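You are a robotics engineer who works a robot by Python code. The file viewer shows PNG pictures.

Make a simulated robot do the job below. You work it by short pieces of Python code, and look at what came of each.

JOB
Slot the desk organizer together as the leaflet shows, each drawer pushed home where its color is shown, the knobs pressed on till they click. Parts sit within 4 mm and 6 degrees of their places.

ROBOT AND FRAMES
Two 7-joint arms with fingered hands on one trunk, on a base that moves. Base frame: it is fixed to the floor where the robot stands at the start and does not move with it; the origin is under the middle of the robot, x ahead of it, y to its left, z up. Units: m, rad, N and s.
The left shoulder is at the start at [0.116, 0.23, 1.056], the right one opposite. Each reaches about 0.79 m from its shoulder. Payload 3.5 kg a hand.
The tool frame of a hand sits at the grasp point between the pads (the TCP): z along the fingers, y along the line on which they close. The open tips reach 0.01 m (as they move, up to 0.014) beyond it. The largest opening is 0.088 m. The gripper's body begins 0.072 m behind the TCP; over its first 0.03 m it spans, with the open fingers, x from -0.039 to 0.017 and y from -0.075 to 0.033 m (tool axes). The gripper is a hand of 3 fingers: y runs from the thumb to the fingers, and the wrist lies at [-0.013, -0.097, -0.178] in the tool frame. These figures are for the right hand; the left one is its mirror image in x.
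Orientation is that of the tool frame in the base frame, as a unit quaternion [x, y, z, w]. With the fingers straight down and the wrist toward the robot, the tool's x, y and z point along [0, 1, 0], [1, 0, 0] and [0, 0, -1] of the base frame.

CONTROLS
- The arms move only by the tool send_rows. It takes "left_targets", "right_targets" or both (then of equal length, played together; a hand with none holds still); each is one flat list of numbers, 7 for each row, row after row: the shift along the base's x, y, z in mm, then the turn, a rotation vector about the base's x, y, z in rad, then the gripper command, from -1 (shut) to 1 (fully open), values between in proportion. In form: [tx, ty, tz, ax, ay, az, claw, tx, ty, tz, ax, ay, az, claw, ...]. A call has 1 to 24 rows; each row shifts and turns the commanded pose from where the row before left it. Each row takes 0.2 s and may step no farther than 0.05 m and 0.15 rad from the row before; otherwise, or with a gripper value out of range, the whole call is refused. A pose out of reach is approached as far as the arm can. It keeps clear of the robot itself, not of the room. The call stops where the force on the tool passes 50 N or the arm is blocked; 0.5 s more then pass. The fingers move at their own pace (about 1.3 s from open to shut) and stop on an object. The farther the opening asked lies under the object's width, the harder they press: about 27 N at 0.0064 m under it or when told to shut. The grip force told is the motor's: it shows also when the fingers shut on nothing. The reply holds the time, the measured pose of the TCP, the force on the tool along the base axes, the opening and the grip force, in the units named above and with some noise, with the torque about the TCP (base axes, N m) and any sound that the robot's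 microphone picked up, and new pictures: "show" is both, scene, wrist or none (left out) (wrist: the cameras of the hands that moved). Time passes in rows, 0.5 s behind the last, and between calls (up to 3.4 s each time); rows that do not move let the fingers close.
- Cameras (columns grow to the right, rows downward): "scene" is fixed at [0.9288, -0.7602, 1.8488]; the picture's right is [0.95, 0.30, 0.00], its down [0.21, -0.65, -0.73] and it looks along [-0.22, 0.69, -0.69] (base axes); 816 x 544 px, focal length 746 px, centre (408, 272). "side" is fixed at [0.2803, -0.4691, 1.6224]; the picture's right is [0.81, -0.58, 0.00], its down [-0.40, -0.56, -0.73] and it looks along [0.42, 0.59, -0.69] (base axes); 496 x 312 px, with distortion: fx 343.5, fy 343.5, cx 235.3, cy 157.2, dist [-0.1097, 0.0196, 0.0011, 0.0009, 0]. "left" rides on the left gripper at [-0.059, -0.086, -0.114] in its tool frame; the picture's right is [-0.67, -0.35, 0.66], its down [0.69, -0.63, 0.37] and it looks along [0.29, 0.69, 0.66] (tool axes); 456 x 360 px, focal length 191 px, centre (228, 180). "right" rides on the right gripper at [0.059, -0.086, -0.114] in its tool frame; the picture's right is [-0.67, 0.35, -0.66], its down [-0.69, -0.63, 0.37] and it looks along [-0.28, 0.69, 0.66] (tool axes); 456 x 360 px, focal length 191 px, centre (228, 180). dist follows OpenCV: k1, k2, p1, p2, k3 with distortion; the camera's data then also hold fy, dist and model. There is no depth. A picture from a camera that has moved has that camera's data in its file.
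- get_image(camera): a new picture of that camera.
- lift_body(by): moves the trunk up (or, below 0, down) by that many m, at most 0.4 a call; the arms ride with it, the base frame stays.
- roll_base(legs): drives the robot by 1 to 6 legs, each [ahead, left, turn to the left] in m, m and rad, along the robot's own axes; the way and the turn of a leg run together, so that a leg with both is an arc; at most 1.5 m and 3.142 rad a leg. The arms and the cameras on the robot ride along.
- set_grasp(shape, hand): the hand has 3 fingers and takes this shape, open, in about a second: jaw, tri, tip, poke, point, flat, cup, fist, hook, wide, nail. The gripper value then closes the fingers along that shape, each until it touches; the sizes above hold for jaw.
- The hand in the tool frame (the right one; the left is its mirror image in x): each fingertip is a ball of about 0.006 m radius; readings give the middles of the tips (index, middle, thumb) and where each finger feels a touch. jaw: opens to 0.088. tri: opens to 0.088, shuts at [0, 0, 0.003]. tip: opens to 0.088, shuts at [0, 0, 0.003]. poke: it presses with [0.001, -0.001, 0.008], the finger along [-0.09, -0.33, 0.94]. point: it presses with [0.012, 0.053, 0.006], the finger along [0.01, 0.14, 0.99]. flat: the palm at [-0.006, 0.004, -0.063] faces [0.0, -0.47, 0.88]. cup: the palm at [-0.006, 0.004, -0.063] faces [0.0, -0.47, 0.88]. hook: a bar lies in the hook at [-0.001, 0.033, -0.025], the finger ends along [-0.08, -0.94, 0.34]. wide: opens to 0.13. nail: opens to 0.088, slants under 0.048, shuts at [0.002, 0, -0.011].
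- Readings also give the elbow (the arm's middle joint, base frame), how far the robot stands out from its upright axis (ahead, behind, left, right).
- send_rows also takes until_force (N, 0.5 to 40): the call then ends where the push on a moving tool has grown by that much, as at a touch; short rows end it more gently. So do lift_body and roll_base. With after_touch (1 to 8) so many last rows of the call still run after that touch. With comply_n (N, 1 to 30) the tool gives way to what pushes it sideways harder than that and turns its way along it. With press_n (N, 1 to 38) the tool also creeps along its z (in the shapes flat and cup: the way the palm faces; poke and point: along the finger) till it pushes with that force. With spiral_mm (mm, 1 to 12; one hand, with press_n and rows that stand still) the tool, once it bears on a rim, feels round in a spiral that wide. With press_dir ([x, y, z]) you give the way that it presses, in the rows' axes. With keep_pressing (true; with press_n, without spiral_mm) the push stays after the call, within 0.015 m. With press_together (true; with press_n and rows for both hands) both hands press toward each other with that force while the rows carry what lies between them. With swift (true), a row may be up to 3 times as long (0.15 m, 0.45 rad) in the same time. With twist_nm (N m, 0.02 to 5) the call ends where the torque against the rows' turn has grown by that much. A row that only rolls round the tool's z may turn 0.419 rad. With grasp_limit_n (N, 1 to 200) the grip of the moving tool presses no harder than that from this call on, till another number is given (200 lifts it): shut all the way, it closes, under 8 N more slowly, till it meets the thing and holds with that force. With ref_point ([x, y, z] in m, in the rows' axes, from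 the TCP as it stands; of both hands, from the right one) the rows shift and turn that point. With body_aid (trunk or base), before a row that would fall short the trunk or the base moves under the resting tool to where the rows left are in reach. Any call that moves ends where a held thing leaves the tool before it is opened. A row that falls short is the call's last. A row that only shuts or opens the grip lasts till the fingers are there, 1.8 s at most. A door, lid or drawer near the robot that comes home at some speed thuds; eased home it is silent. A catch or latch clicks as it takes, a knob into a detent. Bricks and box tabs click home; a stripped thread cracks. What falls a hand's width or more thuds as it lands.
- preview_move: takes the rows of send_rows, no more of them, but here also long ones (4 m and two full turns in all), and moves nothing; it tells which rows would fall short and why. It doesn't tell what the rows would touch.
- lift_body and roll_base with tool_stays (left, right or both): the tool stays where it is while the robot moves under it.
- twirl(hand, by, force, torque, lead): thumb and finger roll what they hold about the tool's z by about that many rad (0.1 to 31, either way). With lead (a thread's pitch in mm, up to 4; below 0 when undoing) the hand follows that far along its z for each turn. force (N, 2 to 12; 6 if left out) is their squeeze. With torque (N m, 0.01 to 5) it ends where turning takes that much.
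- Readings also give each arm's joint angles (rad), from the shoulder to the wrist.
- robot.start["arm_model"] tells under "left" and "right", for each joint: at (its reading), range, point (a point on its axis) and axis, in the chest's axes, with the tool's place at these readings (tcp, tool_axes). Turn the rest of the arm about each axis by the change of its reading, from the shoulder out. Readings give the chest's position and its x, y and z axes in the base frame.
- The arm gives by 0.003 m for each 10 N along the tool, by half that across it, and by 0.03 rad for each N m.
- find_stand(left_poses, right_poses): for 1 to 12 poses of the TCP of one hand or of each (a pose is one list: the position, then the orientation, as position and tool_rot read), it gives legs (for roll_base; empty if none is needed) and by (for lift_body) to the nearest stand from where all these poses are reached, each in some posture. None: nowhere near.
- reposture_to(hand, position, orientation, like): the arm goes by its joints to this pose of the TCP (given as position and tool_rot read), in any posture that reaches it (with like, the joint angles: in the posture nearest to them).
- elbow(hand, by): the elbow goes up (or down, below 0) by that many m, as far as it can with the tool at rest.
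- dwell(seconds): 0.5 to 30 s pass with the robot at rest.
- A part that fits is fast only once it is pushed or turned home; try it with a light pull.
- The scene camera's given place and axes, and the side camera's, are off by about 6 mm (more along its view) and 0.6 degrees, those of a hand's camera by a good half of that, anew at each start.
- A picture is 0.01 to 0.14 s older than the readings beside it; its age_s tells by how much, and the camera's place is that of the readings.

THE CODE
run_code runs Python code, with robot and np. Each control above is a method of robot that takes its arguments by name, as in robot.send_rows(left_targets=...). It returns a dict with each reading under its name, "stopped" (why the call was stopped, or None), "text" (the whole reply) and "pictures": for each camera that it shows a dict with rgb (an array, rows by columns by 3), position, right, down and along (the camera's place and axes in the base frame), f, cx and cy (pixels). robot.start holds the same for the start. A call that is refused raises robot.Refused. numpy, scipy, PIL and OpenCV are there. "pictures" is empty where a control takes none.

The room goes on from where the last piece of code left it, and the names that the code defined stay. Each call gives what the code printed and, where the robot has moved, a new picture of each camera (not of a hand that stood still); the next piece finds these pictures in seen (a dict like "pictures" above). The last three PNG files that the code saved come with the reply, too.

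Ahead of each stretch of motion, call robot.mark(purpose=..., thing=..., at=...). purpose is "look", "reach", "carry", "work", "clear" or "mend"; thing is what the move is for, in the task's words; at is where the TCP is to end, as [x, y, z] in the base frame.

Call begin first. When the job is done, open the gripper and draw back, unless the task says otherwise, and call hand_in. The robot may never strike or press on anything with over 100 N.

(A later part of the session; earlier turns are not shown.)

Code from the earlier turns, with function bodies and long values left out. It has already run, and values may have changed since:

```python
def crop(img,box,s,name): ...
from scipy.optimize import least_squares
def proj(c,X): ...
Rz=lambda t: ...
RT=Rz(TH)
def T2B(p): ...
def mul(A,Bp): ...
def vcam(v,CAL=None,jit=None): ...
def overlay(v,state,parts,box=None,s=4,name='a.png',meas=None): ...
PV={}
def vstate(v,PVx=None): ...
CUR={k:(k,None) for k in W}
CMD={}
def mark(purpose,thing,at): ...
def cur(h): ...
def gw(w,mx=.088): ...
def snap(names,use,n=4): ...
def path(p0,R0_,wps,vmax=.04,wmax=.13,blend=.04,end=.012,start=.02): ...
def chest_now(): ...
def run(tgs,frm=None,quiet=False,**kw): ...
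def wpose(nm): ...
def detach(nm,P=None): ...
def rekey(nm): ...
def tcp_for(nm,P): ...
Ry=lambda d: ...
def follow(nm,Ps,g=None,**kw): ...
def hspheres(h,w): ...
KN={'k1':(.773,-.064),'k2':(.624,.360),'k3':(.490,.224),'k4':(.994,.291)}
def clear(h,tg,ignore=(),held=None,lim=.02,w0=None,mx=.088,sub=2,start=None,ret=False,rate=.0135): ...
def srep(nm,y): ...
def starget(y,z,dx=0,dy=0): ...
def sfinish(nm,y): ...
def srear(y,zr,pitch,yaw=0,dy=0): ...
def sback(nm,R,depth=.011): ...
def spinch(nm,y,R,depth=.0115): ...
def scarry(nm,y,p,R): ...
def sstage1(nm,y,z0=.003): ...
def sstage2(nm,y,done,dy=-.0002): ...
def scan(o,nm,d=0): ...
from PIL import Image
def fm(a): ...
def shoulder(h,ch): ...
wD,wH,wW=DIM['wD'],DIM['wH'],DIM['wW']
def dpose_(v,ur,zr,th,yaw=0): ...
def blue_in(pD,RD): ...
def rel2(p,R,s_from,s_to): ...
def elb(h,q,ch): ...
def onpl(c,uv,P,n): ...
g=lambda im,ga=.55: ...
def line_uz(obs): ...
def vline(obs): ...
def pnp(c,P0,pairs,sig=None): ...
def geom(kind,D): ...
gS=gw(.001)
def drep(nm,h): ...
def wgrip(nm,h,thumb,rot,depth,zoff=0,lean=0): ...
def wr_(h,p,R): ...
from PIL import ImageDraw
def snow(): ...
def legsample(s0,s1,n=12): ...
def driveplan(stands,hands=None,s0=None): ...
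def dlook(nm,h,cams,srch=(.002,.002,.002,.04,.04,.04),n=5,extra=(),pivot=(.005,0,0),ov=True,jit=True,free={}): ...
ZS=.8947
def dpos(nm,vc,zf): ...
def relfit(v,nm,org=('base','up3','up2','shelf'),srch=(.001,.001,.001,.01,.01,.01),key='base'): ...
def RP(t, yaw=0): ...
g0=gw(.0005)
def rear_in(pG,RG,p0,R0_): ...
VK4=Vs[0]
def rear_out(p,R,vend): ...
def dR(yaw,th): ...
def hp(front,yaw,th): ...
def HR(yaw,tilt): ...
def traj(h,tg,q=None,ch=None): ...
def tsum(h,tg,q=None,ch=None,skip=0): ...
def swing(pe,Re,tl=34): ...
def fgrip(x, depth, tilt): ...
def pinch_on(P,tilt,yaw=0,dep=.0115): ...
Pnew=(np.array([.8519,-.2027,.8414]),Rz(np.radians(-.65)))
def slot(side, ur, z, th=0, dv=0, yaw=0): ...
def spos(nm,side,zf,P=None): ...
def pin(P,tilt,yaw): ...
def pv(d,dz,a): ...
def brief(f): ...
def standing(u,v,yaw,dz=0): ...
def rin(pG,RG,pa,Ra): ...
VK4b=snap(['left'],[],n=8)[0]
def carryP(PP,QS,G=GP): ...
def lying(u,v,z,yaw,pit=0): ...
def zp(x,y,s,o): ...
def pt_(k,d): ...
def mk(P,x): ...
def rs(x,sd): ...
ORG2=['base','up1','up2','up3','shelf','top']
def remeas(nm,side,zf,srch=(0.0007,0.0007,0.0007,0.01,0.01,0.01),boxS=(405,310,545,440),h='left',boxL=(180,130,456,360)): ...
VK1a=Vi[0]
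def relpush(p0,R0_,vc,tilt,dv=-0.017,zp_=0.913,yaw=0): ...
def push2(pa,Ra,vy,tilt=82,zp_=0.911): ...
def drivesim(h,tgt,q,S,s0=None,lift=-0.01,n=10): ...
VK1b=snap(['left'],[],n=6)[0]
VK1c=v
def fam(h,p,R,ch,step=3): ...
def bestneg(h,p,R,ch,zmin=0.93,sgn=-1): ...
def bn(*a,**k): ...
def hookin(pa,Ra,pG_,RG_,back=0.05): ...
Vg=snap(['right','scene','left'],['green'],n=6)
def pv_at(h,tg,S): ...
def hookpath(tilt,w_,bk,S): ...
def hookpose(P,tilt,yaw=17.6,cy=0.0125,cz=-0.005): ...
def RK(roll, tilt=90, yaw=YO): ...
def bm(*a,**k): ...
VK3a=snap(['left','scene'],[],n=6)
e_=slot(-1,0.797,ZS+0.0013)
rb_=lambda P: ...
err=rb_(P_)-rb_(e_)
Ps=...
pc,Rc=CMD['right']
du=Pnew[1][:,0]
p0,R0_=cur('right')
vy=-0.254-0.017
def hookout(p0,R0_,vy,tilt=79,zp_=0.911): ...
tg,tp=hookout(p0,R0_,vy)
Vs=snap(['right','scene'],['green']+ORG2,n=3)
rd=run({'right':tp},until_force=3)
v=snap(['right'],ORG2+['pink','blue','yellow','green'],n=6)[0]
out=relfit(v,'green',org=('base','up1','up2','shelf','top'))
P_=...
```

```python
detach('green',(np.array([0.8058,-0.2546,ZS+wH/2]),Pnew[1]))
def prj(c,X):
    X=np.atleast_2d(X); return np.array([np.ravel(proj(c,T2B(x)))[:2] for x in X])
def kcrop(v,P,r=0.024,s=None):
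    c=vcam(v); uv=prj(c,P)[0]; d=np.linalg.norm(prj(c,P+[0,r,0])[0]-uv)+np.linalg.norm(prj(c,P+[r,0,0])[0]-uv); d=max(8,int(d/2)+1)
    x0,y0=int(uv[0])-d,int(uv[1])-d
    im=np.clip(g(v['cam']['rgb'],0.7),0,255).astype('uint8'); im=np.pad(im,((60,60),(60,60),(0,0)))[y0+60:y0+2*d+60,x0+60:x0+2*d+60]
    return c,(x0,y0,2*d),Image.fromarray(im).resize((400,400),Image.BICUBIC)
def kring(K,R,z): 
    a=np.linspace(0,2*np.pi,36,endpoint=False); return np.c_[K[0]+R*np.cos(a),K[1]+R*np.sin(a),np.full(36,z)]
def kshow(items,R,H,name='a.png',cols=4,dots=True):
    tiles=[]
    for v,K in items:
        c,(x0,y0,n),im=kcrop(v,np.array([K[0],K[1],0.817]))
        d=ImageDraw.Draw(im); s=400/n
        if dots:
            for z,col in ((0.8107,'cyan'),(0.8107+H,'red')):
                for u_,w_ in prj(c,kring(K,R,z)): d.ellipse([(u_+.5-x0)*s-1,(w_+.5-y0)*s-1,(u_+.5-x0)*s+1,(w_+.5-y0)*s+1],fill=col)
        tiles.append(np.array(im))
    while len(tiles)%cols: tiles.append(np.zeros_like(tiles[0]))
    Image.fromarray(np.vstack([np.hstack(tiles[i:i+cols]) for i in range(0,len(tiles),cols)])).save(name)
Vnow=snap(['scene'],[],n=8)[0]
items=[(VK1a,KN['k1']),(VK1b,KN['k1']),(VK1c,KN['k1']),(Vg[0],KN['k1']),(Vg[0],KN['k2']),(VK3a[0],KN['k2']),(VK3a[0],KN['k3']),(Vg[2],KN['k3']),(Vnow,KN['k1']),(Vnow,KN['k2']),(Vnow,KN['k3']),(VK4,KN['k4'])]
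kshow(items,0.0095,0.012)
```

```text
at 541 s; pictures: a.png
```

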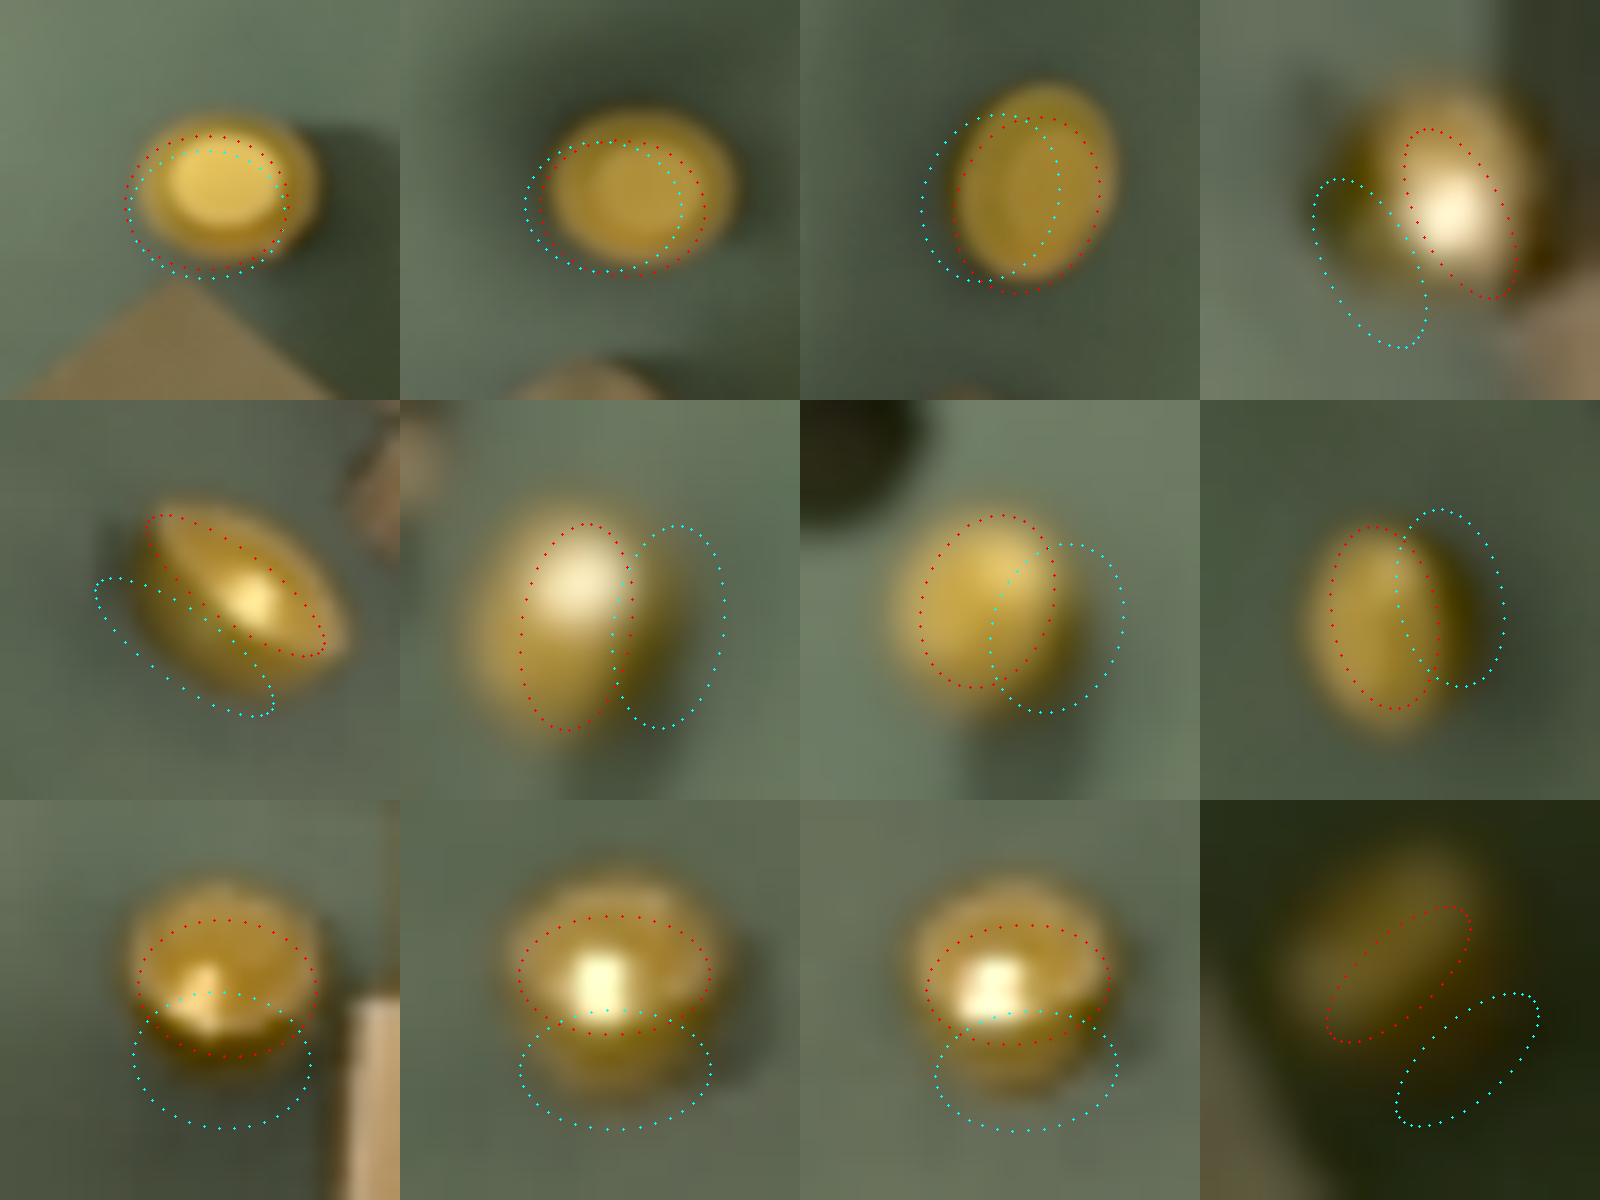

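```python
from scipy.spatial import ConvexHull
def goldness(rgb):
    f=np.asarray(rgb,float); return (f[...,0]-0.5*f[...,1]-0.5*f[...,2])/(f.sum(-1)/3+12)
def prjv(c,X):
    Xb=np.asarray(X)@RT.T if False else np.array([T2B(x) for x in X])
    d=Xb-np.array(c['position']); z=d@np.array(c['along'])
    return np.c_[c['cx']+c['f']*(d@np.array(c['right']))/z,c['cy']+c['f']*(d@np.array(c['down']))/z]
c_=vcam(VK1a); print(c_.keys(),prjv(c_,[np.array([0.77,-0.06,0.82])]),prj(c_,np.array([0.77,-0.06,0.82])))
AA=np.linspace(0,2*np.pi,28,endpoint=False)
def ringP(P,R,z): return P[0]+(np.c_[R*np.cos(AA),R*np.sin(AA),np.full(len(AA),z)])@P[1].T
def sdhull(uv,G):
    h=ConvexHull(uv); return (G@h.equations[:,:2].T+h.equations[:,2]).max(1)
def ksil(c,P,sh,G):
    Rn,h1,Rh,h2,Rt,h3=sh
    a=sdhull(prjv(c,np.vstack([ringP(P,Rn,0),ringP(P,Rn,h1)])),G)
    b=sdhull(prjv(c,np.vstack([ringP(P,Rh,h1),ringP(P,Rh,h2),ringP(P,Rt,h3)])),G)
    return np.minimum(a,b)
def kwin(v,K):
    c=vcam(v); P=(np.array([K[0],K[1],0.8107]),np.eye(3)); uv=prjv(c,[P[0]+[0,0,0.01]])[0]
    xs=np.arange(int(uv[0])-22,int(uv[0])+23); ys=np.arange(int(uv[1])-22,int(uv[1])+23)
    H_,W_=v['cam']['rgb'].shape[:2]; xs=xs[(xs>=0)&(xs<W_)]; ys=ys[(ys>=0)&(ys<H_)]
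    G=np.array([(x,y) for y in ys for x in xs],float); sd=ksil(c,P,SH0,G); m=sd<3
    G=G[m]; go=goldness(v['cam']['rgb'])[G[:,1].astype(int),G[:,0].astype(int)]
    return c,G,go
SH0=np.array([0.0075,0.008,0.0108,0.014,0.007,0.017])
from scipy.special import erf
its=[(VK1a,0),(VK1b,0),(VK1c,0),(Vg[0],1),(VK3a[0],1),(VK3a[0],2),(Vg[2],2),(Vnow,0),(Vnow,1),(Vnow,2),(VK4,3),(VK4b,3)]
K0=np.array([KN['k1'],KN['k2'],KN['k3'],KN['k4']])+np.array([[0.001,0.002],[0,0],[0,0],[0,0]])
wins=[kwin(v_,K0[i]) for v_,i in its]
def rk(x):
    sh=SH0+x[8:14]; r=[]
    for j,((v_,i),(c,G,go)) in enumerate(zip(its,wins)):
        P=(np.array([K0[i][0]+x[2*i],K0[i][1]+x[2*i+1],0.8107]),np.eye(3))
        m=0.5-0.5*erf(ksil(c,P,sh,G-x[14+2*j:16+2*j])/1.2)
        A=np.c_[m,1-m]; co=np.linalg.lstsq(A,go,rcond=None)[0]
        r+=list((A@co-go)/abs(co[0]-co[1])/0.25)
    return np.r_[r,x[8:14]/0.003,x[14:]/0.5]
so=least_squares(rk,np.zeros(14+2*len(its)),x_scale=np.r_[[0.001]*14,[1]*(2*len(its))],diff_step=None,loss='soft_l1',max_nfev=25)
print(np.round((SH0+so.x[8:14])*1000,1)); KK=K0+so.x[:8].reshape(4,2); print(np.round(KK,4)); print(np.round(so.x[14:].reshape(-1,2),1).tolist())
```

```text
dict_keys(['position', 'right', 'down', 'along', 'f', 'cx', 'cy', 'age_s', 'rgb']) [[357.8657 176.5847]] [[357.8657 176.5847]]
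[ 7.7  6.2 10.8 10.7  7.7 16.7]
[[ 0.7735 -0.0607]
 [ 0.6262  0.3609]
 [ 0.4916  0.2249]
 [ 0.9921  0.3035]]
[[0.3, -0.3], [-0.1, -1.0], [-0.9, 0.0], [0.1, -0.2], [-0.7, -0.4], [-0.3, -0.1], [-0.5, 0.1], [-0.2, -0.1], [-0.8, -0.5], [-1.1, -1.0], [0.1, -0.1], [-0.5, -0.0]]
at 541 s; pictures: none, as the robot has not moved
```

```python
for i,k_ in enumerate(['k1','k2','k3','k4']): KN[k_]=tuple(KK[i])
KC=np.array([-0.0018,0.0008,0.003])   # head band centre in the right tool frame
HB=0.011
def kgrasp(K,yaw,hb=HB,kc=KC):
    R=HR(yaw,0); return np.array([K[0],K[1],0.8107+hb])-R@kc,R
g34=gw(.034)
pK,RKg=kgrasp(KN['k3'],130)
pa,Ra=cur('right')
tg=path(pa,Ra,[(pa+[-0.045,0,0.004],RP(76),g0),(np.array([0.68,-0.16,0.935]),HR(160,50),g34),(np.array([0.53,0.15,0.905]),HR(135,8),g34),(pK+[0,0,0.032],RKg,g34)],vmax=0.045,blend=0.035,start=0.015,end=0.012)
print(len(tg)); clear('right',tg,ignore=('green',),lim=.03); s_,q_=tsum('right',tg+[(pK,RKg,g34)]); print(s_); print(pv_at('right',tg,snow()))
PEG={n:wpose(n)[0] for n in ('blue','yellow','pink','green')}; print(PEG)
for n in PEG:
    for r in (-45,-55,-65,-75):
        R=RK(r); p=PEG[n]-R[:,2]*HB-R@KC
        print(n,r,end=' '); clear('right',[(p,R,gw(.02))],ignore=(n,'k1','k2','k3','k4'),start=(p-R[:,2]*0.04,R),w0=0.02,lim=.02)
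```

```text
18
right clear: top 5.5(thumb@0), shelf 8.3(idx@0), yellow 17.1(idx@0), k3 18.5(idx@17), up1 22.0(idx@0), longA 29.0(thumb@0)
margin 0.56 (q4@8) min|q6| 0.74 maxstep 0.14 err 0.1 elz 1.10 end [2.1, 0.5, -1.7, 1.7, -1.0, 0.9, 1.8]
ok
{'blue': array([ 0.8063, -0.1496,  0.8635]), 'yellow': array([ 0.804 , -0.254 ,  0.8635]), 'pink': array([ 0.8065, -0.1486,  0.9168]), 'green': array([ 0.8058, -0.2546,  0.9168])}
blue -45 right clear: base -5.1(idx@0), holdB 9.9(idx@0), shelf 9.9(thumb@0), rails 11.5(palm@0), table 14.3(idx@0), pink 16.9(thumb@0)
blue -55 right clear: base -3.3(idx@0), shelf 12.1(thumb@0), rails 12.7(palm@0), holdB 15.2(idx@0), table 17.7(idx@0), pink 19.1(thumb@0)
blue -65 right clear: base -0.8(idx@0), rails 5.7(cam@0), shelf 14.7(thumb@0), table 16.0(cam@0)
blue -75 right clear: rails -13.6(cam@0), table -3.3(cam@0), base 2.5(idx@0), shelf 17.0(mid@0)
yellow -45 right clear: base -4.9(idx@0), holdB 1.0(idx@0), bbox 9.1(cam@0), shelf 10.4(thumb@0), rails 10.9(idx@0), table 14.3(idx@0), green 17.8(thumb@0)
yellow -55 right clear: base -2.8(idx@0), holdB 4.5(idx@0), bbox 6.6(cam@0), rails 12.3(palm@0), shelf 12.6(thumb@0), table 17.8(idx@0), green 19.9(thumb@0)
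yellow -65 right clear: base -0.2(idx@0), bbox 7.3(cam@0), holdB 8.8(idx@0), rails 14.0(palm@0), shelf 15.0(thumb@0), table 16.0(cam@0)
yellow -75 right clear: bbox -5.0(wrist@0), table -3.3(cam@0), base 2.9(idx@0), holdB 13.7(idx@0), rails 16.2(palm@0), shelf 17.3(mid@0)
pink -45 right clear: shelf 2.8(idx@0), top 3.0(thumb@0), blue 12.6(idx@0)
pink -55 right clear: shelf 3.7(idx@0), top 6.2(thumb@0), blue 13.6(idx@0)
pink -65 right clear: shelf 5.1(idx@0), top 9.8(thumb@0), blue 15.1(idx@0)
pink -75 right clear: shelf 6.8(idx@0), top 13.8(thumb@0), blue 16.9(idx@0)
green -45 right clear: shelf 2.4(idx@0), top 2.8(thumb@0), yellow 11.6(idx@0)
green -55 right clear: shelf 3.4(idx@0), top 6.0(thumb@0), yellow 12.7(idx@0)
green -65 right clear: shelf 4.8(idx@0), top 9.7(thumb@0), yellow 14.3(idx@0), bbox 16.3(cam@0)
green -75 right clear: shelf 6.6(idx@0), bbox 11.5(cam@0), top 13.7(thumb@0), yellow 16.1(idx@0)
at 543 s; pictures: scene, side
```

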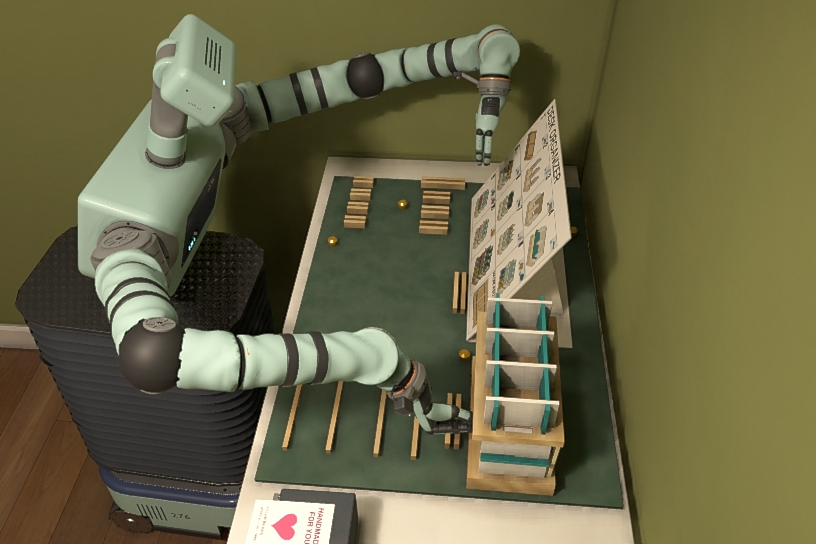

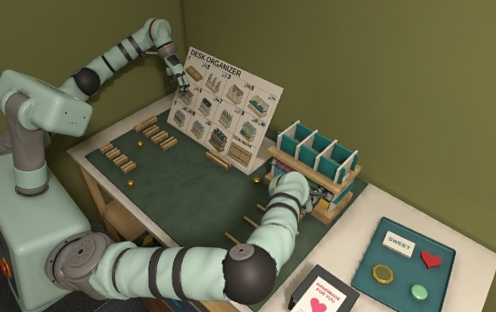

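```python
def kG(roll,pit,hb=HB):
    R=HR(180+roll,90-pit); return (np.array([-hb,0,0])-R@KC,R)
def kseat(n,d=0,dv=0,dz=0): return (PEG[n]+Pnew[1]@np.array([d,dv,dz]),Pnew[1])
for n in ('yellow','blue','green','pink'):
    for r,pit in ((-65,6),(-70,8),(-75,10),(65,8),(75,10)):
        p,R=mul(kseat(n),kG(r,pit)); p2=mul(kseat(n,-0.025),kG(r,pit))[0]
        print(n,r,pit,bn('right',p,R,chest_now(),zmin=0.88),end=' '); clear('right',[(p2,R,gw(.02)),(p,R,gw(.02))],ignore=(n,'k1','k2','k3','k4'),start=(p2,R),w0=0.02,lim=.018)
X,r_,L_s=hspheres('right',0.02)[:3]
for x_,rr,l_ in zip(X,r_,L_s):
    if l_ in('idx','cam'): print(l_,np.round(x_*1000,1),round(rr*1000,1),end='; ')
```

```text
yellow -65 6 0.96(-1.0,0.5,0.2) right clear: base 1.1(idx@1), bbox 2.6(cam@0), holdB 12.4(idx@1), shelf 14.8(thumb@1)
yellow -70 8 0.98(-0.9,0.5,0.2) right clear: base 3.0(idx@1), bbox 3.1(cam@0), holdB 16.1(idx@1), shelf 16.1(thumb@1)
yellow -75 10 1.00(-0.9,0.5,0.2) right clear: bbox 4.3(cam@0), base 4.8(idx@1), shelf 17.2(mid@1)
yellow 65 8   --  right clear: base 1.3(mid@1), shelf 11.6(thumb@1)
yellow 75 10   --  right clear: base 4.4(mid@1), shelf 14.2(thumb@1)
blue -65 6 0.76(-1.9,0.3,1.2) right clear: base 0.8(idx@1), shelf 14.3(thumb@1)
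blue -70 8 0.77(-1.8,0.4,1.1) right clear: base 2.7(idx@1), rails 13.6(cam@0), shelf 15.7(thumb@1)
blue -75 10 0.79(-1.7,0.4,1.1) right clear: base 4.7(idx@1), rails 8.7(cam@0), shelf 16.9(mid@1)
blue 65 8 0.05(-2.8,1.5,0.8) right clear: base 0.9(mid@1), shelf 11.1(thumb@1), holdB 13.3(mid@1)
blue 75 10   --  right clear: base 4.3(mid@1), shelf 13.7(thumb@1)
green -65 6 0.92(-1.2,0.6,0.4) right clear: shelf 5.6(idx@1), top 7.9(thumb@1), yellow 14.9(idx@1)
green -70 8 0.94(-1.1,0.6,0.4) right clear: shelf 6.6(idx@1), top 9.4(thumb@1), yellow 16.0(idx@1)
green -75 10 0.96(-1.0,0.6,0.4) right clear: shelf 7.7(idx@1), top 11.1(thumb@1), bbox 15.5(cam@0), yellow 17.1(idx@1)
green 65 8   --  right clear: top 4.2(thumb@1), shelf 5.7(mid@1), yellow 14.9(mid@1)
green 75 10   --  right clear: shelf 7.4(mid@1), top 7.7(thumb@1), yellow 16.8(mid@1)
pink -65 6 0.71(-1.8,0.3,1.3) right clear: shelf 5.9(idx@1), top 8.1(thumb@1), blue 15.8(idx@1)
pink -70 8 0.73(-1.8,0.4,1.2) right clear: shelf 6.9(idx@1), top 9.6(thumb@1), blue 16.9(idx@1)
pink -75 10 0.74(-1.7,0.4,1.2) right clear: shelf 7.9(idx@1), top 11.3(thumb@1), blue 17.9(idx@1)
pink 65 8 0.05(-2.8,1.5,0.6) right clear: top 4.5(thumb@1), shelf 6.0(mid@1), blue 15.8(mid@1)
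pink 75 10 0.05(-2.8,1.5,0.6) right clear: shelf 7.7(mid@1), top 7.9(thumb@1), blue 17.6(mid@1)
idx [  8.5  24.  -66. ] 10.0; idx [  8.2  26.1 -59. ] 9.7; idx [  7.9  28.1 -52. ] 9.4; idx [  7.7  30.2 -45. ] 9.1; idx [  7.4  32.3 -38. ] 8.8; idx [  7.1  34.4 -31. ] 8.5; idx [  7.1  34.4 -31. ] 8.5; idx [  6.7  32.8 -27.2] 8.3; idx [  6.3  31.2 -23.4] 8.1; idx [  5.8  29.7 -19.6] 7.9; idx [  5.4  28.2 -15.8] 7.7; idx [  5.   26.6 -12. ] 7.5; idx [  5.   26.6 -12. ] 7.5; idx [ 5.  24.5 -9. ] 7.3; idx [ 5.  22.4 -6. ] 7.1; idx [ 5.  20.2 -3. ] 6.9; idx [ 5.  18.1  0. ] 6.7; idx [ 5. 16.  3.] 6.5; cam [  62.  -94. -122.] 19.0; cam [  53.6  -91.2 -123.6] 17.6; cam [  45.2  -88.4 -125.2] 16.2; cam [  36.8  -85.6 -126.8] 14.8; cam [  28.4  -82.8 -128.4] 13.4; cam [  20.  -80. -130.] 12.0;
at 543 s; pictures: none, as the robot has not moved
```

```python
GK=kG(-68,8)
def kstand(K,psi): return (np.array([K[0],K[1],0.8107]),Rz(np.radians(psi))@Ry(90))
print(kstand(KN['k3'],0)[1])
pK,RKg=mul(kstand(KN['k3'],18),GK); print(pK,RKg)
pa,Ra=cur('right')
tg=path(pa,Ra,[(pa+[-0.045,0,0.004],RP(76),g0),(np.array([0.68,-0.16,0.935]),HR(160,50),g34),(np.array([0.53,0.15,0.905]),HR(135,5),g34),(pK+[0,0,0.028],RKg,g34)],vmax=0.045,blend=0.035,start=0.015,end=0.012)
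clear('right',tg,ignore=('green',),lim=.03); s_,q_=tsum('right',tg+[(pK,RKg,g34)]); print(s_); r_=pv_at('right',tg,snow()); print(r_)
assert r_=='ok'
mark('reach','knob',pK)
rd=run({'right':tg})
Vk=snap(['right','scene'],[],n=8)
kshow([(Vk[0],KN['k3']),(Vk[1],KN['k3'])],0.0108,0.012,cols=2)
crop(g(Vk[0]['cam']['rgb'],0.7),(130,130,290,290),6,'b.png')
```

```text
[[ 0.  0.  1.]
 [ 0.  1.  0.]
 [-1.  0.  0.]]
[0.4911 0.2233 0.8249] [[-0.7575 -0.6393 -0.1324]
 [-0.64    0.7672 -0.043 ]
 [ 0.129   0.0521 -0.9903]]
right clear: top 5.5(thumb@0), shelf 8.3(idx@0), k3 14.2(thumb@17), yellow 17.1(idx@0), up1 22.0(idx@0), longA 29.0(thumb@0)
margin 0.56 (q3@1) min|q6| 0.74 maxstep 0.13 err 0.2 elz 1.09 end [2.1, 0.5, -1.7, 1.6, -0.9, 1.1, 1.7]
ok
right p [0.4911 0.223  0.8507] y [-0.64   0.767  0.057] z [-0.136 -0.04  -0.99 ] F [-0.3  0.7 -0.6] M [0.01 0.05 0.01] w 0.0325 gf 0.1
   q [ 2.12  0.5  -1.64  1.66 -0.88  1.08  1.74] el [ 0.525 -0.104  1.109] tips [[0.0049, 0.0232, 0.004], [-0.0091, 0.0233, 0.0027], [0.0003, -0.0236, 0.0027]]
  > right joints allow a turn about the tool's z of: [1.222, -1.047]
   err mm [-0.  -0.2 -2.2] deg [0.16 0.21 0.03]
at 550 s; pictures: scene, right, side, a.png, b.png
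```

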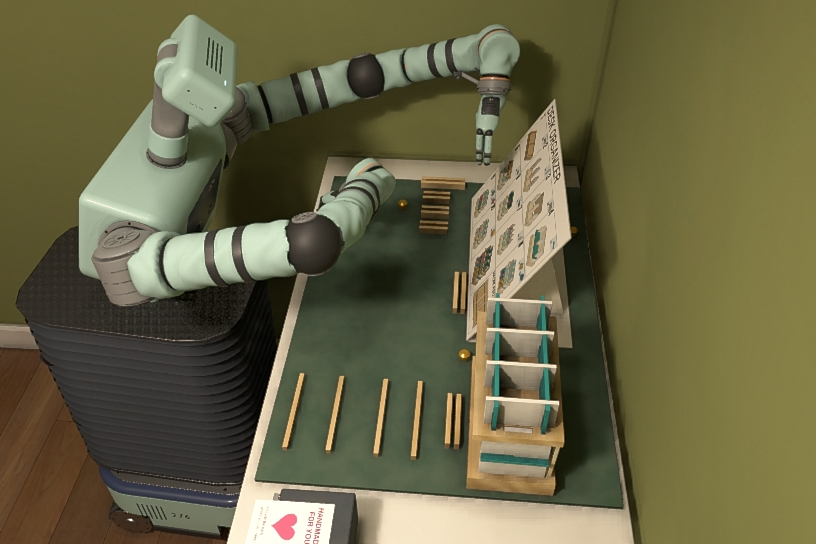

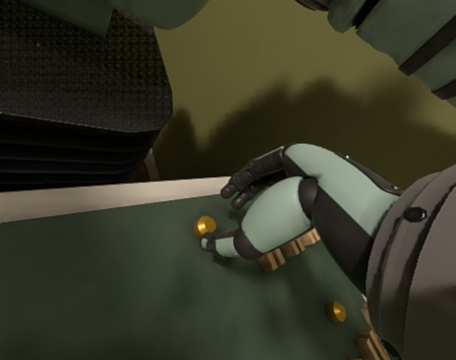

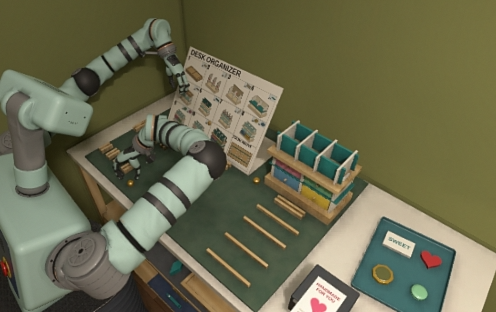

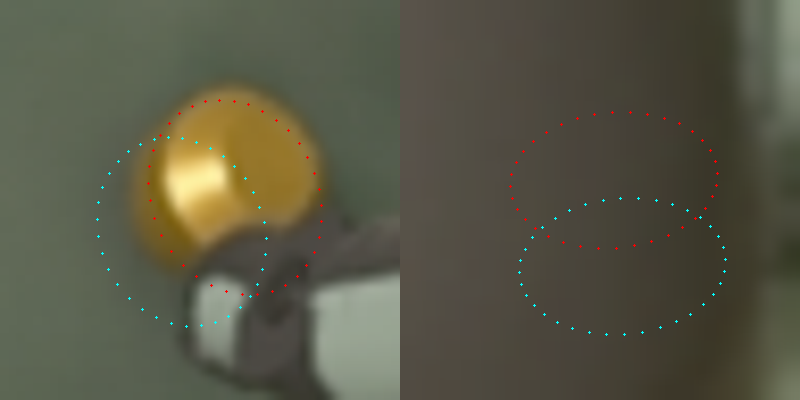

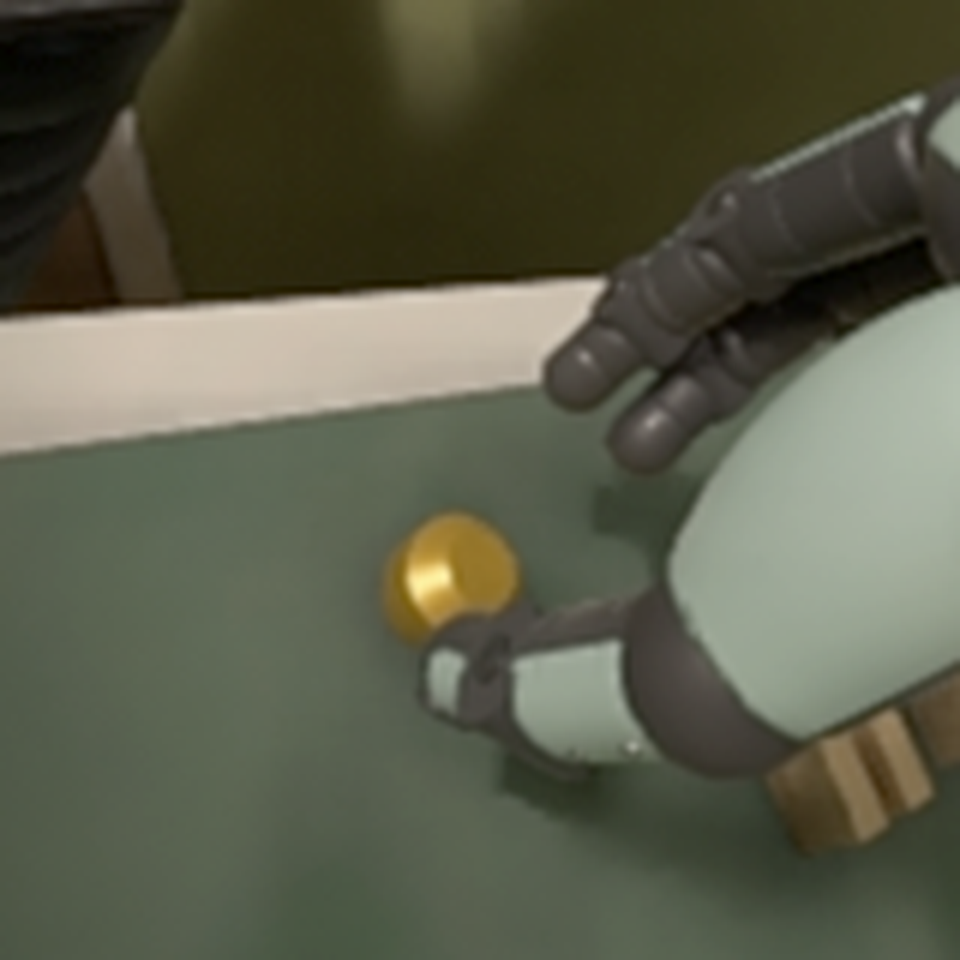

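```python
def kdraw(v,P,sh,box,s,name,ga=0.7):
    c=vcam(v); im=Image.fromarray(np.clip(g(v['cam']['rgb'],ga),0,255).astype('uint8')).crop(box).resize(((box[2]-box[0])*s,(box[3]-box[1])*s),Image.BICUBIC)
    d=ImageDraw.Draw(im)
    for (R,z),col in zip(sh,('cyan','blue','red','white','magenta')):
        for u_,w_ in prjv(c,ringP(P,R,z)): x,y=(u_+.5-box[0])*s,(w_+.5-box[1])*s; d.ellipse([x-1.5,y-1.5,x+1.5,y+1.5],fill=col)
    if name: im.save(name)
    return im
P3=(np.array([*KN['k3'],0.8107]),np.eye(3))
a_=kdraw(Vk[0],P3,[],(188,208,224,244),22,None); b_=kdraw(Vk[0],P3,[(0.0077,0),(0.0105,0.007),(0.0105,0.0135),(0.0068,0.017)],(188,208,224,244),22,None)
Image.fromarray(np.hstack([np.array(a_),np.array(b_)])).save('a.png')
P2=(np.array([*KN['k2'],0.8107]),np.eye(3))
a_=kdraw(Vk[0],P2,[],(320,295,356,331),22,None); b_=kdraw(Vk[0],P2,[(0.0077,0),(0.0105,0.007),(0.0105,0.0135),(0.0068,0.017)],(320,295,356,331),22,None)
Image.fromarray(np.hstack([np.array(a_),np.array(b_)])).save('b.png')
```

```text
at 550 s; pictures: a.png, b.png
```

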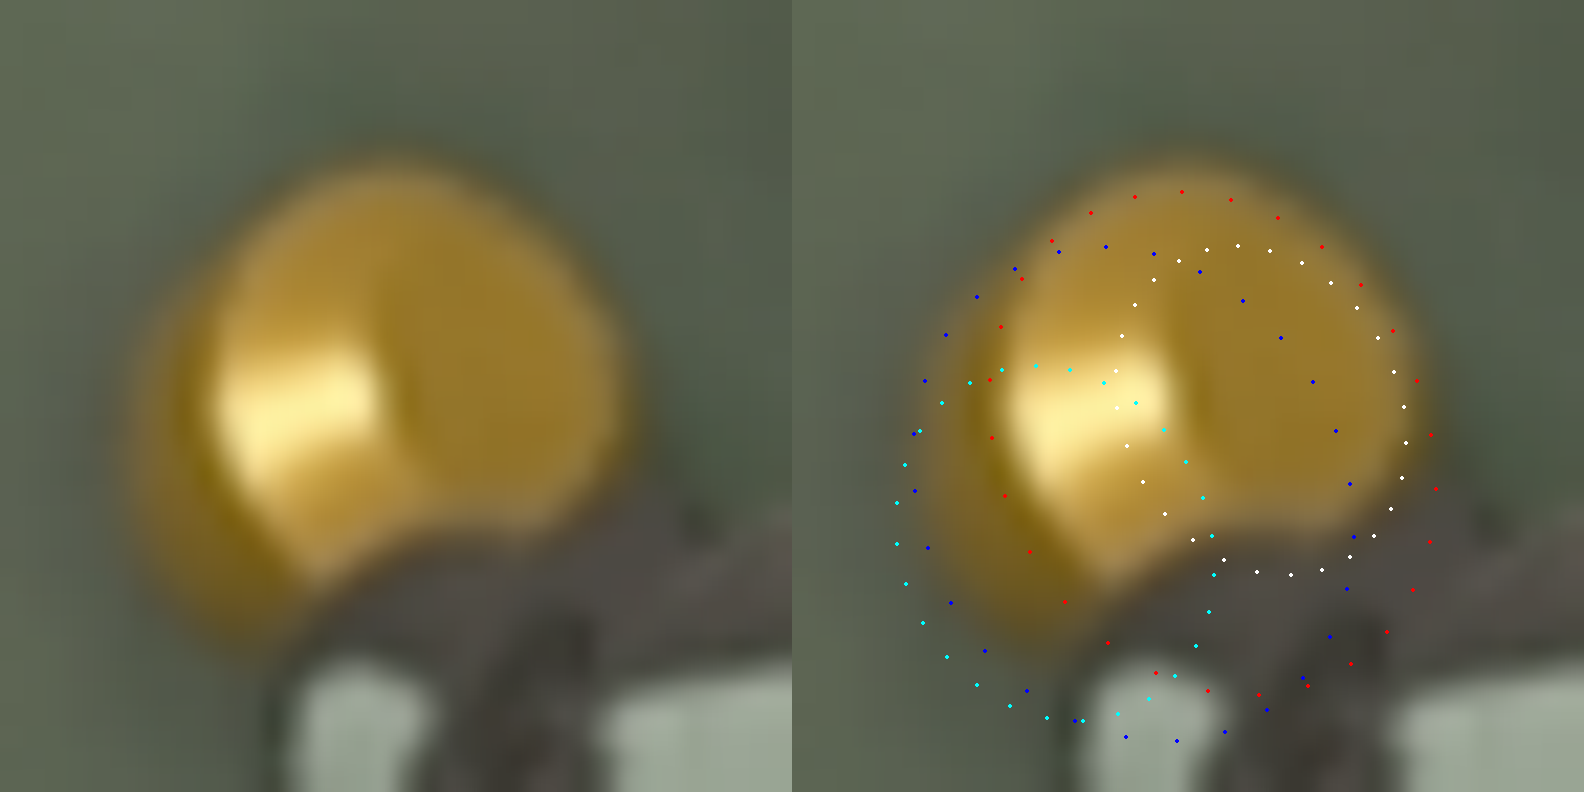

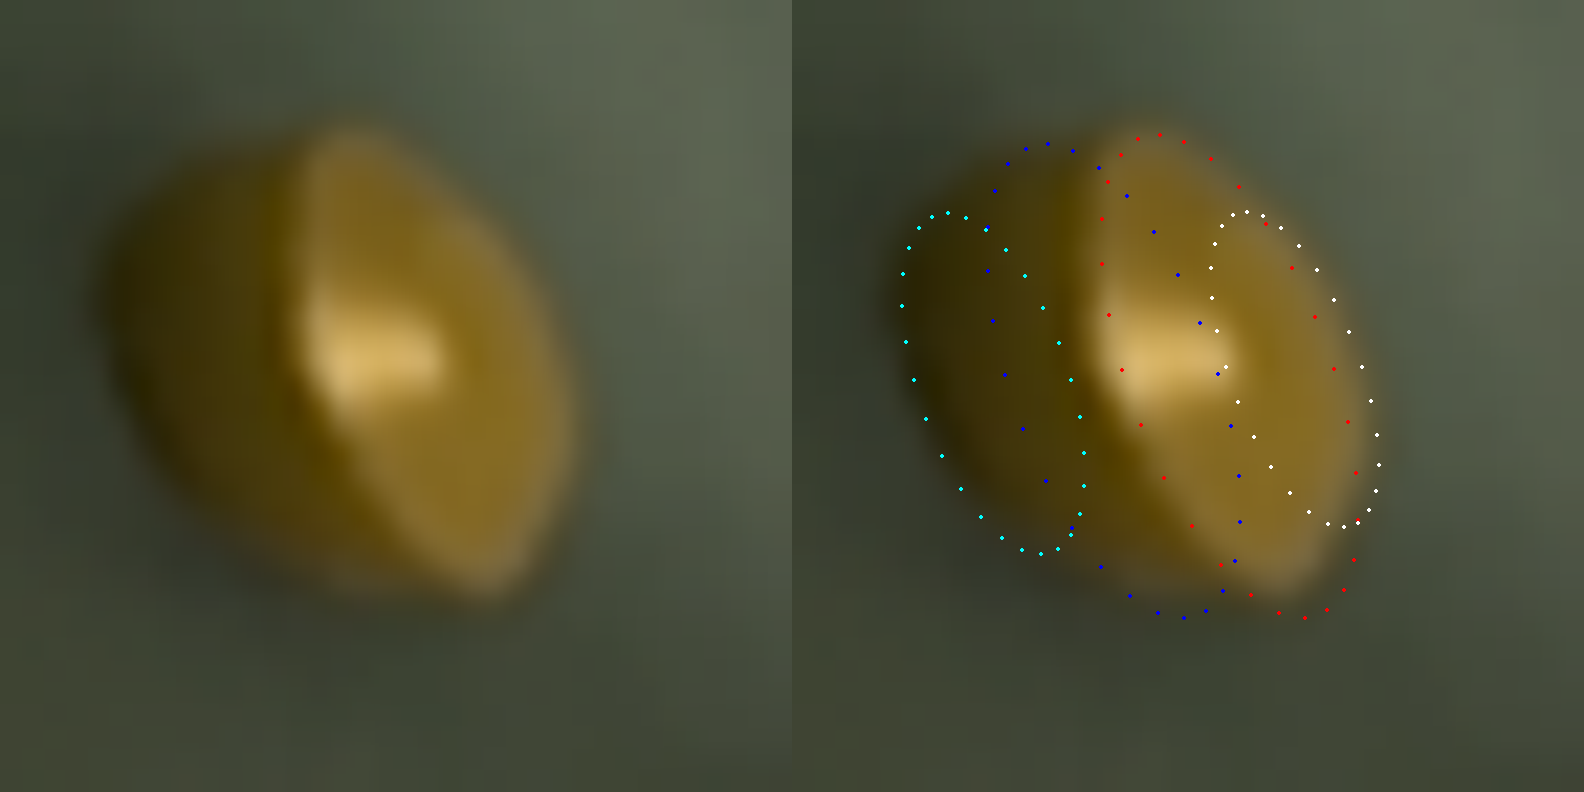

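```python
def kwin2(v,P,sh,mask=None,pad=3):
    c=vcam(v); uv=prjv(c,[P[0]+P[1]@np.array([0,0,0.008])])[0]
    xs=np.arange(int(uv[0])-26,int(uv[0])+27); ys=np.arange(int(uv[1])-26,int(uv[1])+27)
    H_,W_=v['cam']['rgb'].shape[:2]; xs=xs[(xs>=0)&(xs<W_)]; ys=ys[(ys>=0)&(ys<H_)]
    G=np.array([(x,y) for y in ys for x in xs],float); m=ksil(c,P,sh,G)<pad
    if mask is not None: m&=mask(G)
    G=G[m]; return c,G,goldness(v['cam']['rgb'])[G[:,1].astype(int),G[:,0].astype(int)]
SH1=np.array([0.009,0.012,0.0103,0.0128,0.0063,0.0165])
thm=lambda G: ((G[:,0]-210)**2+(G[:,1]-242.5)**2>12.5**2)&~((G[:,0]>213)&(G[:,1]>228))
its=[(VK1a,0,None),(VK1b,0,None),(VK1c,0,None),(Vg[0],1,None),(Vk[0],1,None),(Vk[0],2,thm),(VK3a[0],2,None),(Vg[2],2,None),(Vnow,0,None),(Vnow,1,None),(Vnow,2,None),(VK4,3,None),(VK4b,3,None)]
K0=KK.copy(); wins=[kwin2(v_,(np.array([*K0[i],0.8107]),np.eye(3)),SH1,m_) for v_,i,m_ in its]
def rk(x):
    sh=SH1+x[8:14]; r=[]
    for j,((v_,i,_),(c,G,go)) in enumerate(zip(its,wins)):
        P=(np.array([K0[i][0]+x[2*i],K0[i][1]+x[2*i+1],0.8107]),np.eye(3))
        m=0.5-0.5*erf(ksil(c,P,sh,G-x[14+2*j:16+2*j])/1.2)
        A=np.c_[m,1-m]; co=np.linalg.lstsq(A,go,rcond=None)[0]
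        r+=list((A@co-go)/abs(co[0]-co[1])/0.25)
    return np.r_[r,x[8:14]/0.0007,x[14:]/0.4]
so=least_squares(rk,np.zeros(14+2*len(its)),x_scale=np.r_[[0.001]*14,[1]*(2*len(its))],loss='soft_l1',max_nfev=20)
SH2=SH1+so.x[8:14]; print(np.round(SH2*1000,1)); KK=K0+so.x[:8].reshape(4,2); print(np.round(KK,4)); print(np.round(so.x[14:].reshape(-1,2),1).tolist())
def kloc(v,K,mask=None,sh=None):
    sh=SH2 if sh is None else sh
    for it in range(2):
        c,G,go=kwin2(v,(np.array([*K,0.8107]),np.eye(3)),sh,mask)
        def r1(x):
            m=0.5-0.5*erf(ksil(c,(np.array([K[0]+x[0],K[1]+x[1],0.8107]),np.eye(3)),sh,G)/1.2); A=np.c_[m,1-m]; co=np.linalg.lstsq(A,go,rcond=None)[0]
            return (A@co-go)/abs(co[0]-co[1])/0.25
        K=np.array(K)+least_squares(r1,np.zeros(2),x_scale=0.001,loss='soft_l1').x
    return K
K3=kloc(Vk[0],KK[2],thm); print(K3)
rings=lambda sh:[(sh[0],0),(sh[0],sh[1]),(sh[2],sh[3]),(sh[4],sh[5])]
a_=kdraw(Vk[0],(np.array([*K3,0.8107]),np.eye(3)),rings(SH2),(188,208,224,244),22,None); b_=kdraw(Vk[0],(np.array([*kloc(Vk[0],KK[1]),0.8107]),np.eye(3)),rings(SH2),(320,295,356,331),22,None)
Image.fromarray(np.hstack([np.array(a_),np.array(b_)])).save('a.png')
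```

```text
[ 7.9  6.2 10.6 11.4  6.7 16.7]
[[ 0.7735 -0.0606]
 [ 0.626   0.362 ]
 [ 0.49    0.2265]
 [ 0.992   0.3046]]
[[0.3, -0.1], [-0.2, -0.9], [-1.1, 0.1], [0.7, 0.2], [-0.0, 0.2], [0.4, -0.1], [-1.0, -0.8], [-1.5, -0.4], [-0.2, -0.2], [-0.7, -0.4], [-0.5, -0.6], [0.1, -0.1], [-0.5, -0.0]]
[0.49  0.227]
at 550 s; pictures: a.png
```

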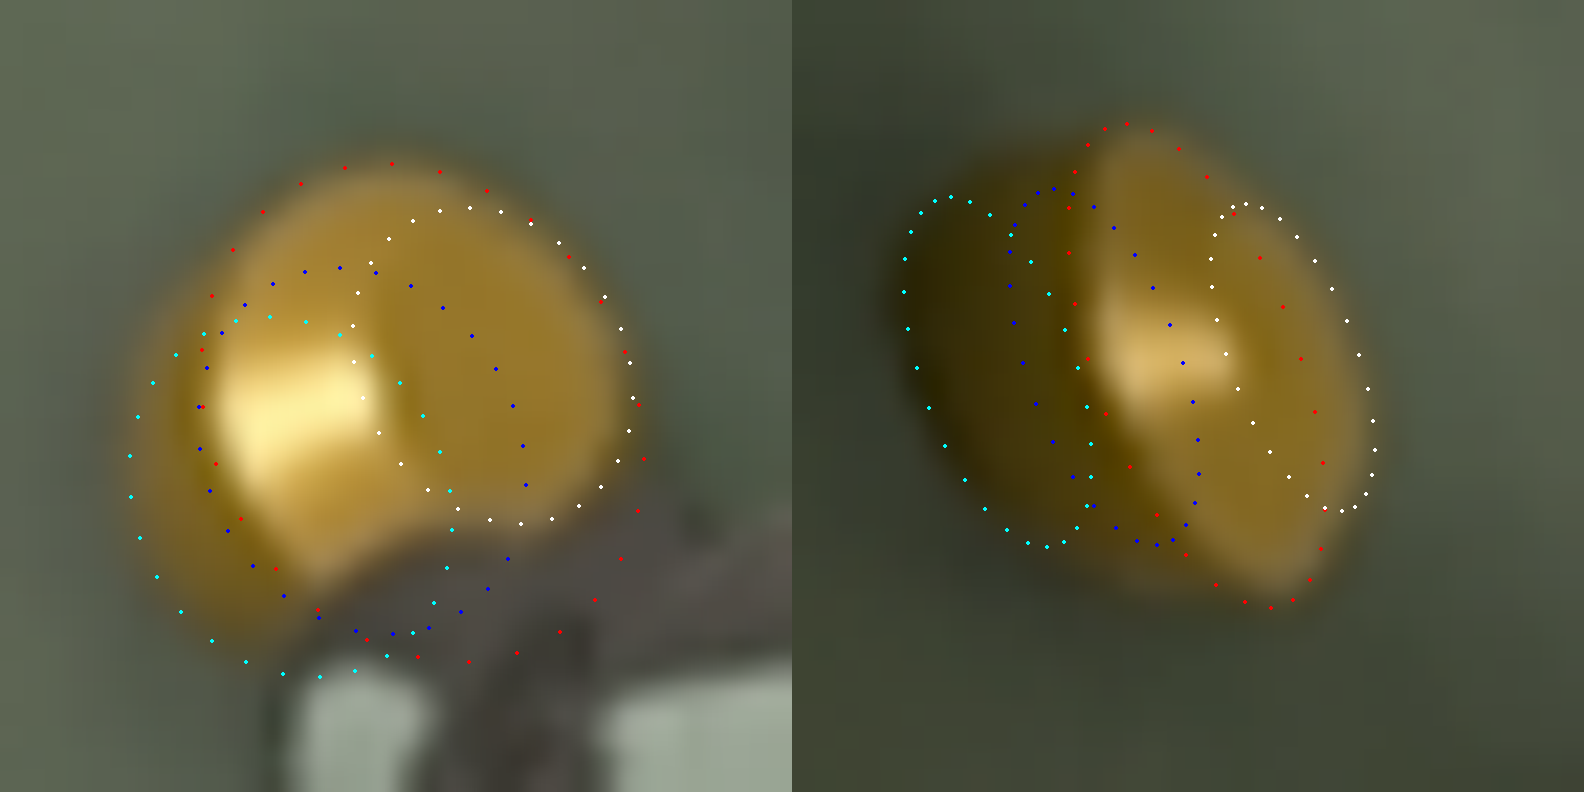

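```python
for i,k_ in enumerate(['k1','k2','k3','k4']): KN[k_]=tuple(KK[i])
KN['k3']=tuple(K3); HB=0.009
GK=kG(-68,6,HB); g12=gw(.010); g30=gw(.030)
def kpick(h,pK,RKg,lim=12):
    pa,Ra=cur(h); off=pa-CMD[h][0]
    tg=[(pK+[0,0,d]-off*0.5,RKg,g30) for d in (0.016,0.007,0.002,0.0005)]
    rd=run({h:tg},quiet=True); assert not rd['stopped']
    e=cur(h)[0]-pK; print('at',np.round(e*1000,1),rd[h+'_ft_force'])
    p2=CMD[h][0]-e*0.8
    rd=run({h:[(p2,RKg,g30)]+[(p2,RKg,g12)]*4},grasp_limit_n=lim)
    print('err',np.round((cur(h)[0]-pK)*1000,1))
    return rd
pK,RKg=mul(kstand(KN['k3'],18),GK)
rd=kpick('right',pK,RKg)
Vk1=snap(['right'],[],n=8)[0]
kdraw(Vk1,(np.array([*K3,0.8107]),np.eye(3)),rings(SH2),(195,185,265,255),14,'a.png')
```

```text
at [ 0.2 -0.6  2. ] [-0.3, 1.1, 0.1]
right p [0.4894 0.2258 0.8249] y [-0.641  0.767  0.033] z [-0.094 -0.036 -0.995] F [ 0.1  0.2 -0.9] M [-0.03  0.02 -0.01] w 0.0129 gf 8.0
   q [ 2.1   0.47 -1.68  1.67 -0.91  0.99  1.77] el [ 0.526 -0.1    1.102] tips [[0.0049, 0.0115, 0.0042], [-0.0094, 0.012, 0.0036], [-0.0003, -0.0133, 0.002]]
  > left_mean force: [0.18, 0.07, -0.21]
  > right_mean force: [0.33, 0.11, 0.17]
  > right_touch: [[0.0029, 0.0079, 0.0032], [-0.0075, 0.008, 0.0031], [-0.0005, -0.0103, 0.0029]]
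  > right joints allow a turn about the tool's z of: [1.047, -1.047]
   err mm [ 0.1 -0.   2.1] deg [-0.21 -0.32 -0.04]
err [-0.   0.5  2.1]
at 552 s; pictures: scene, right, side, a.png
```

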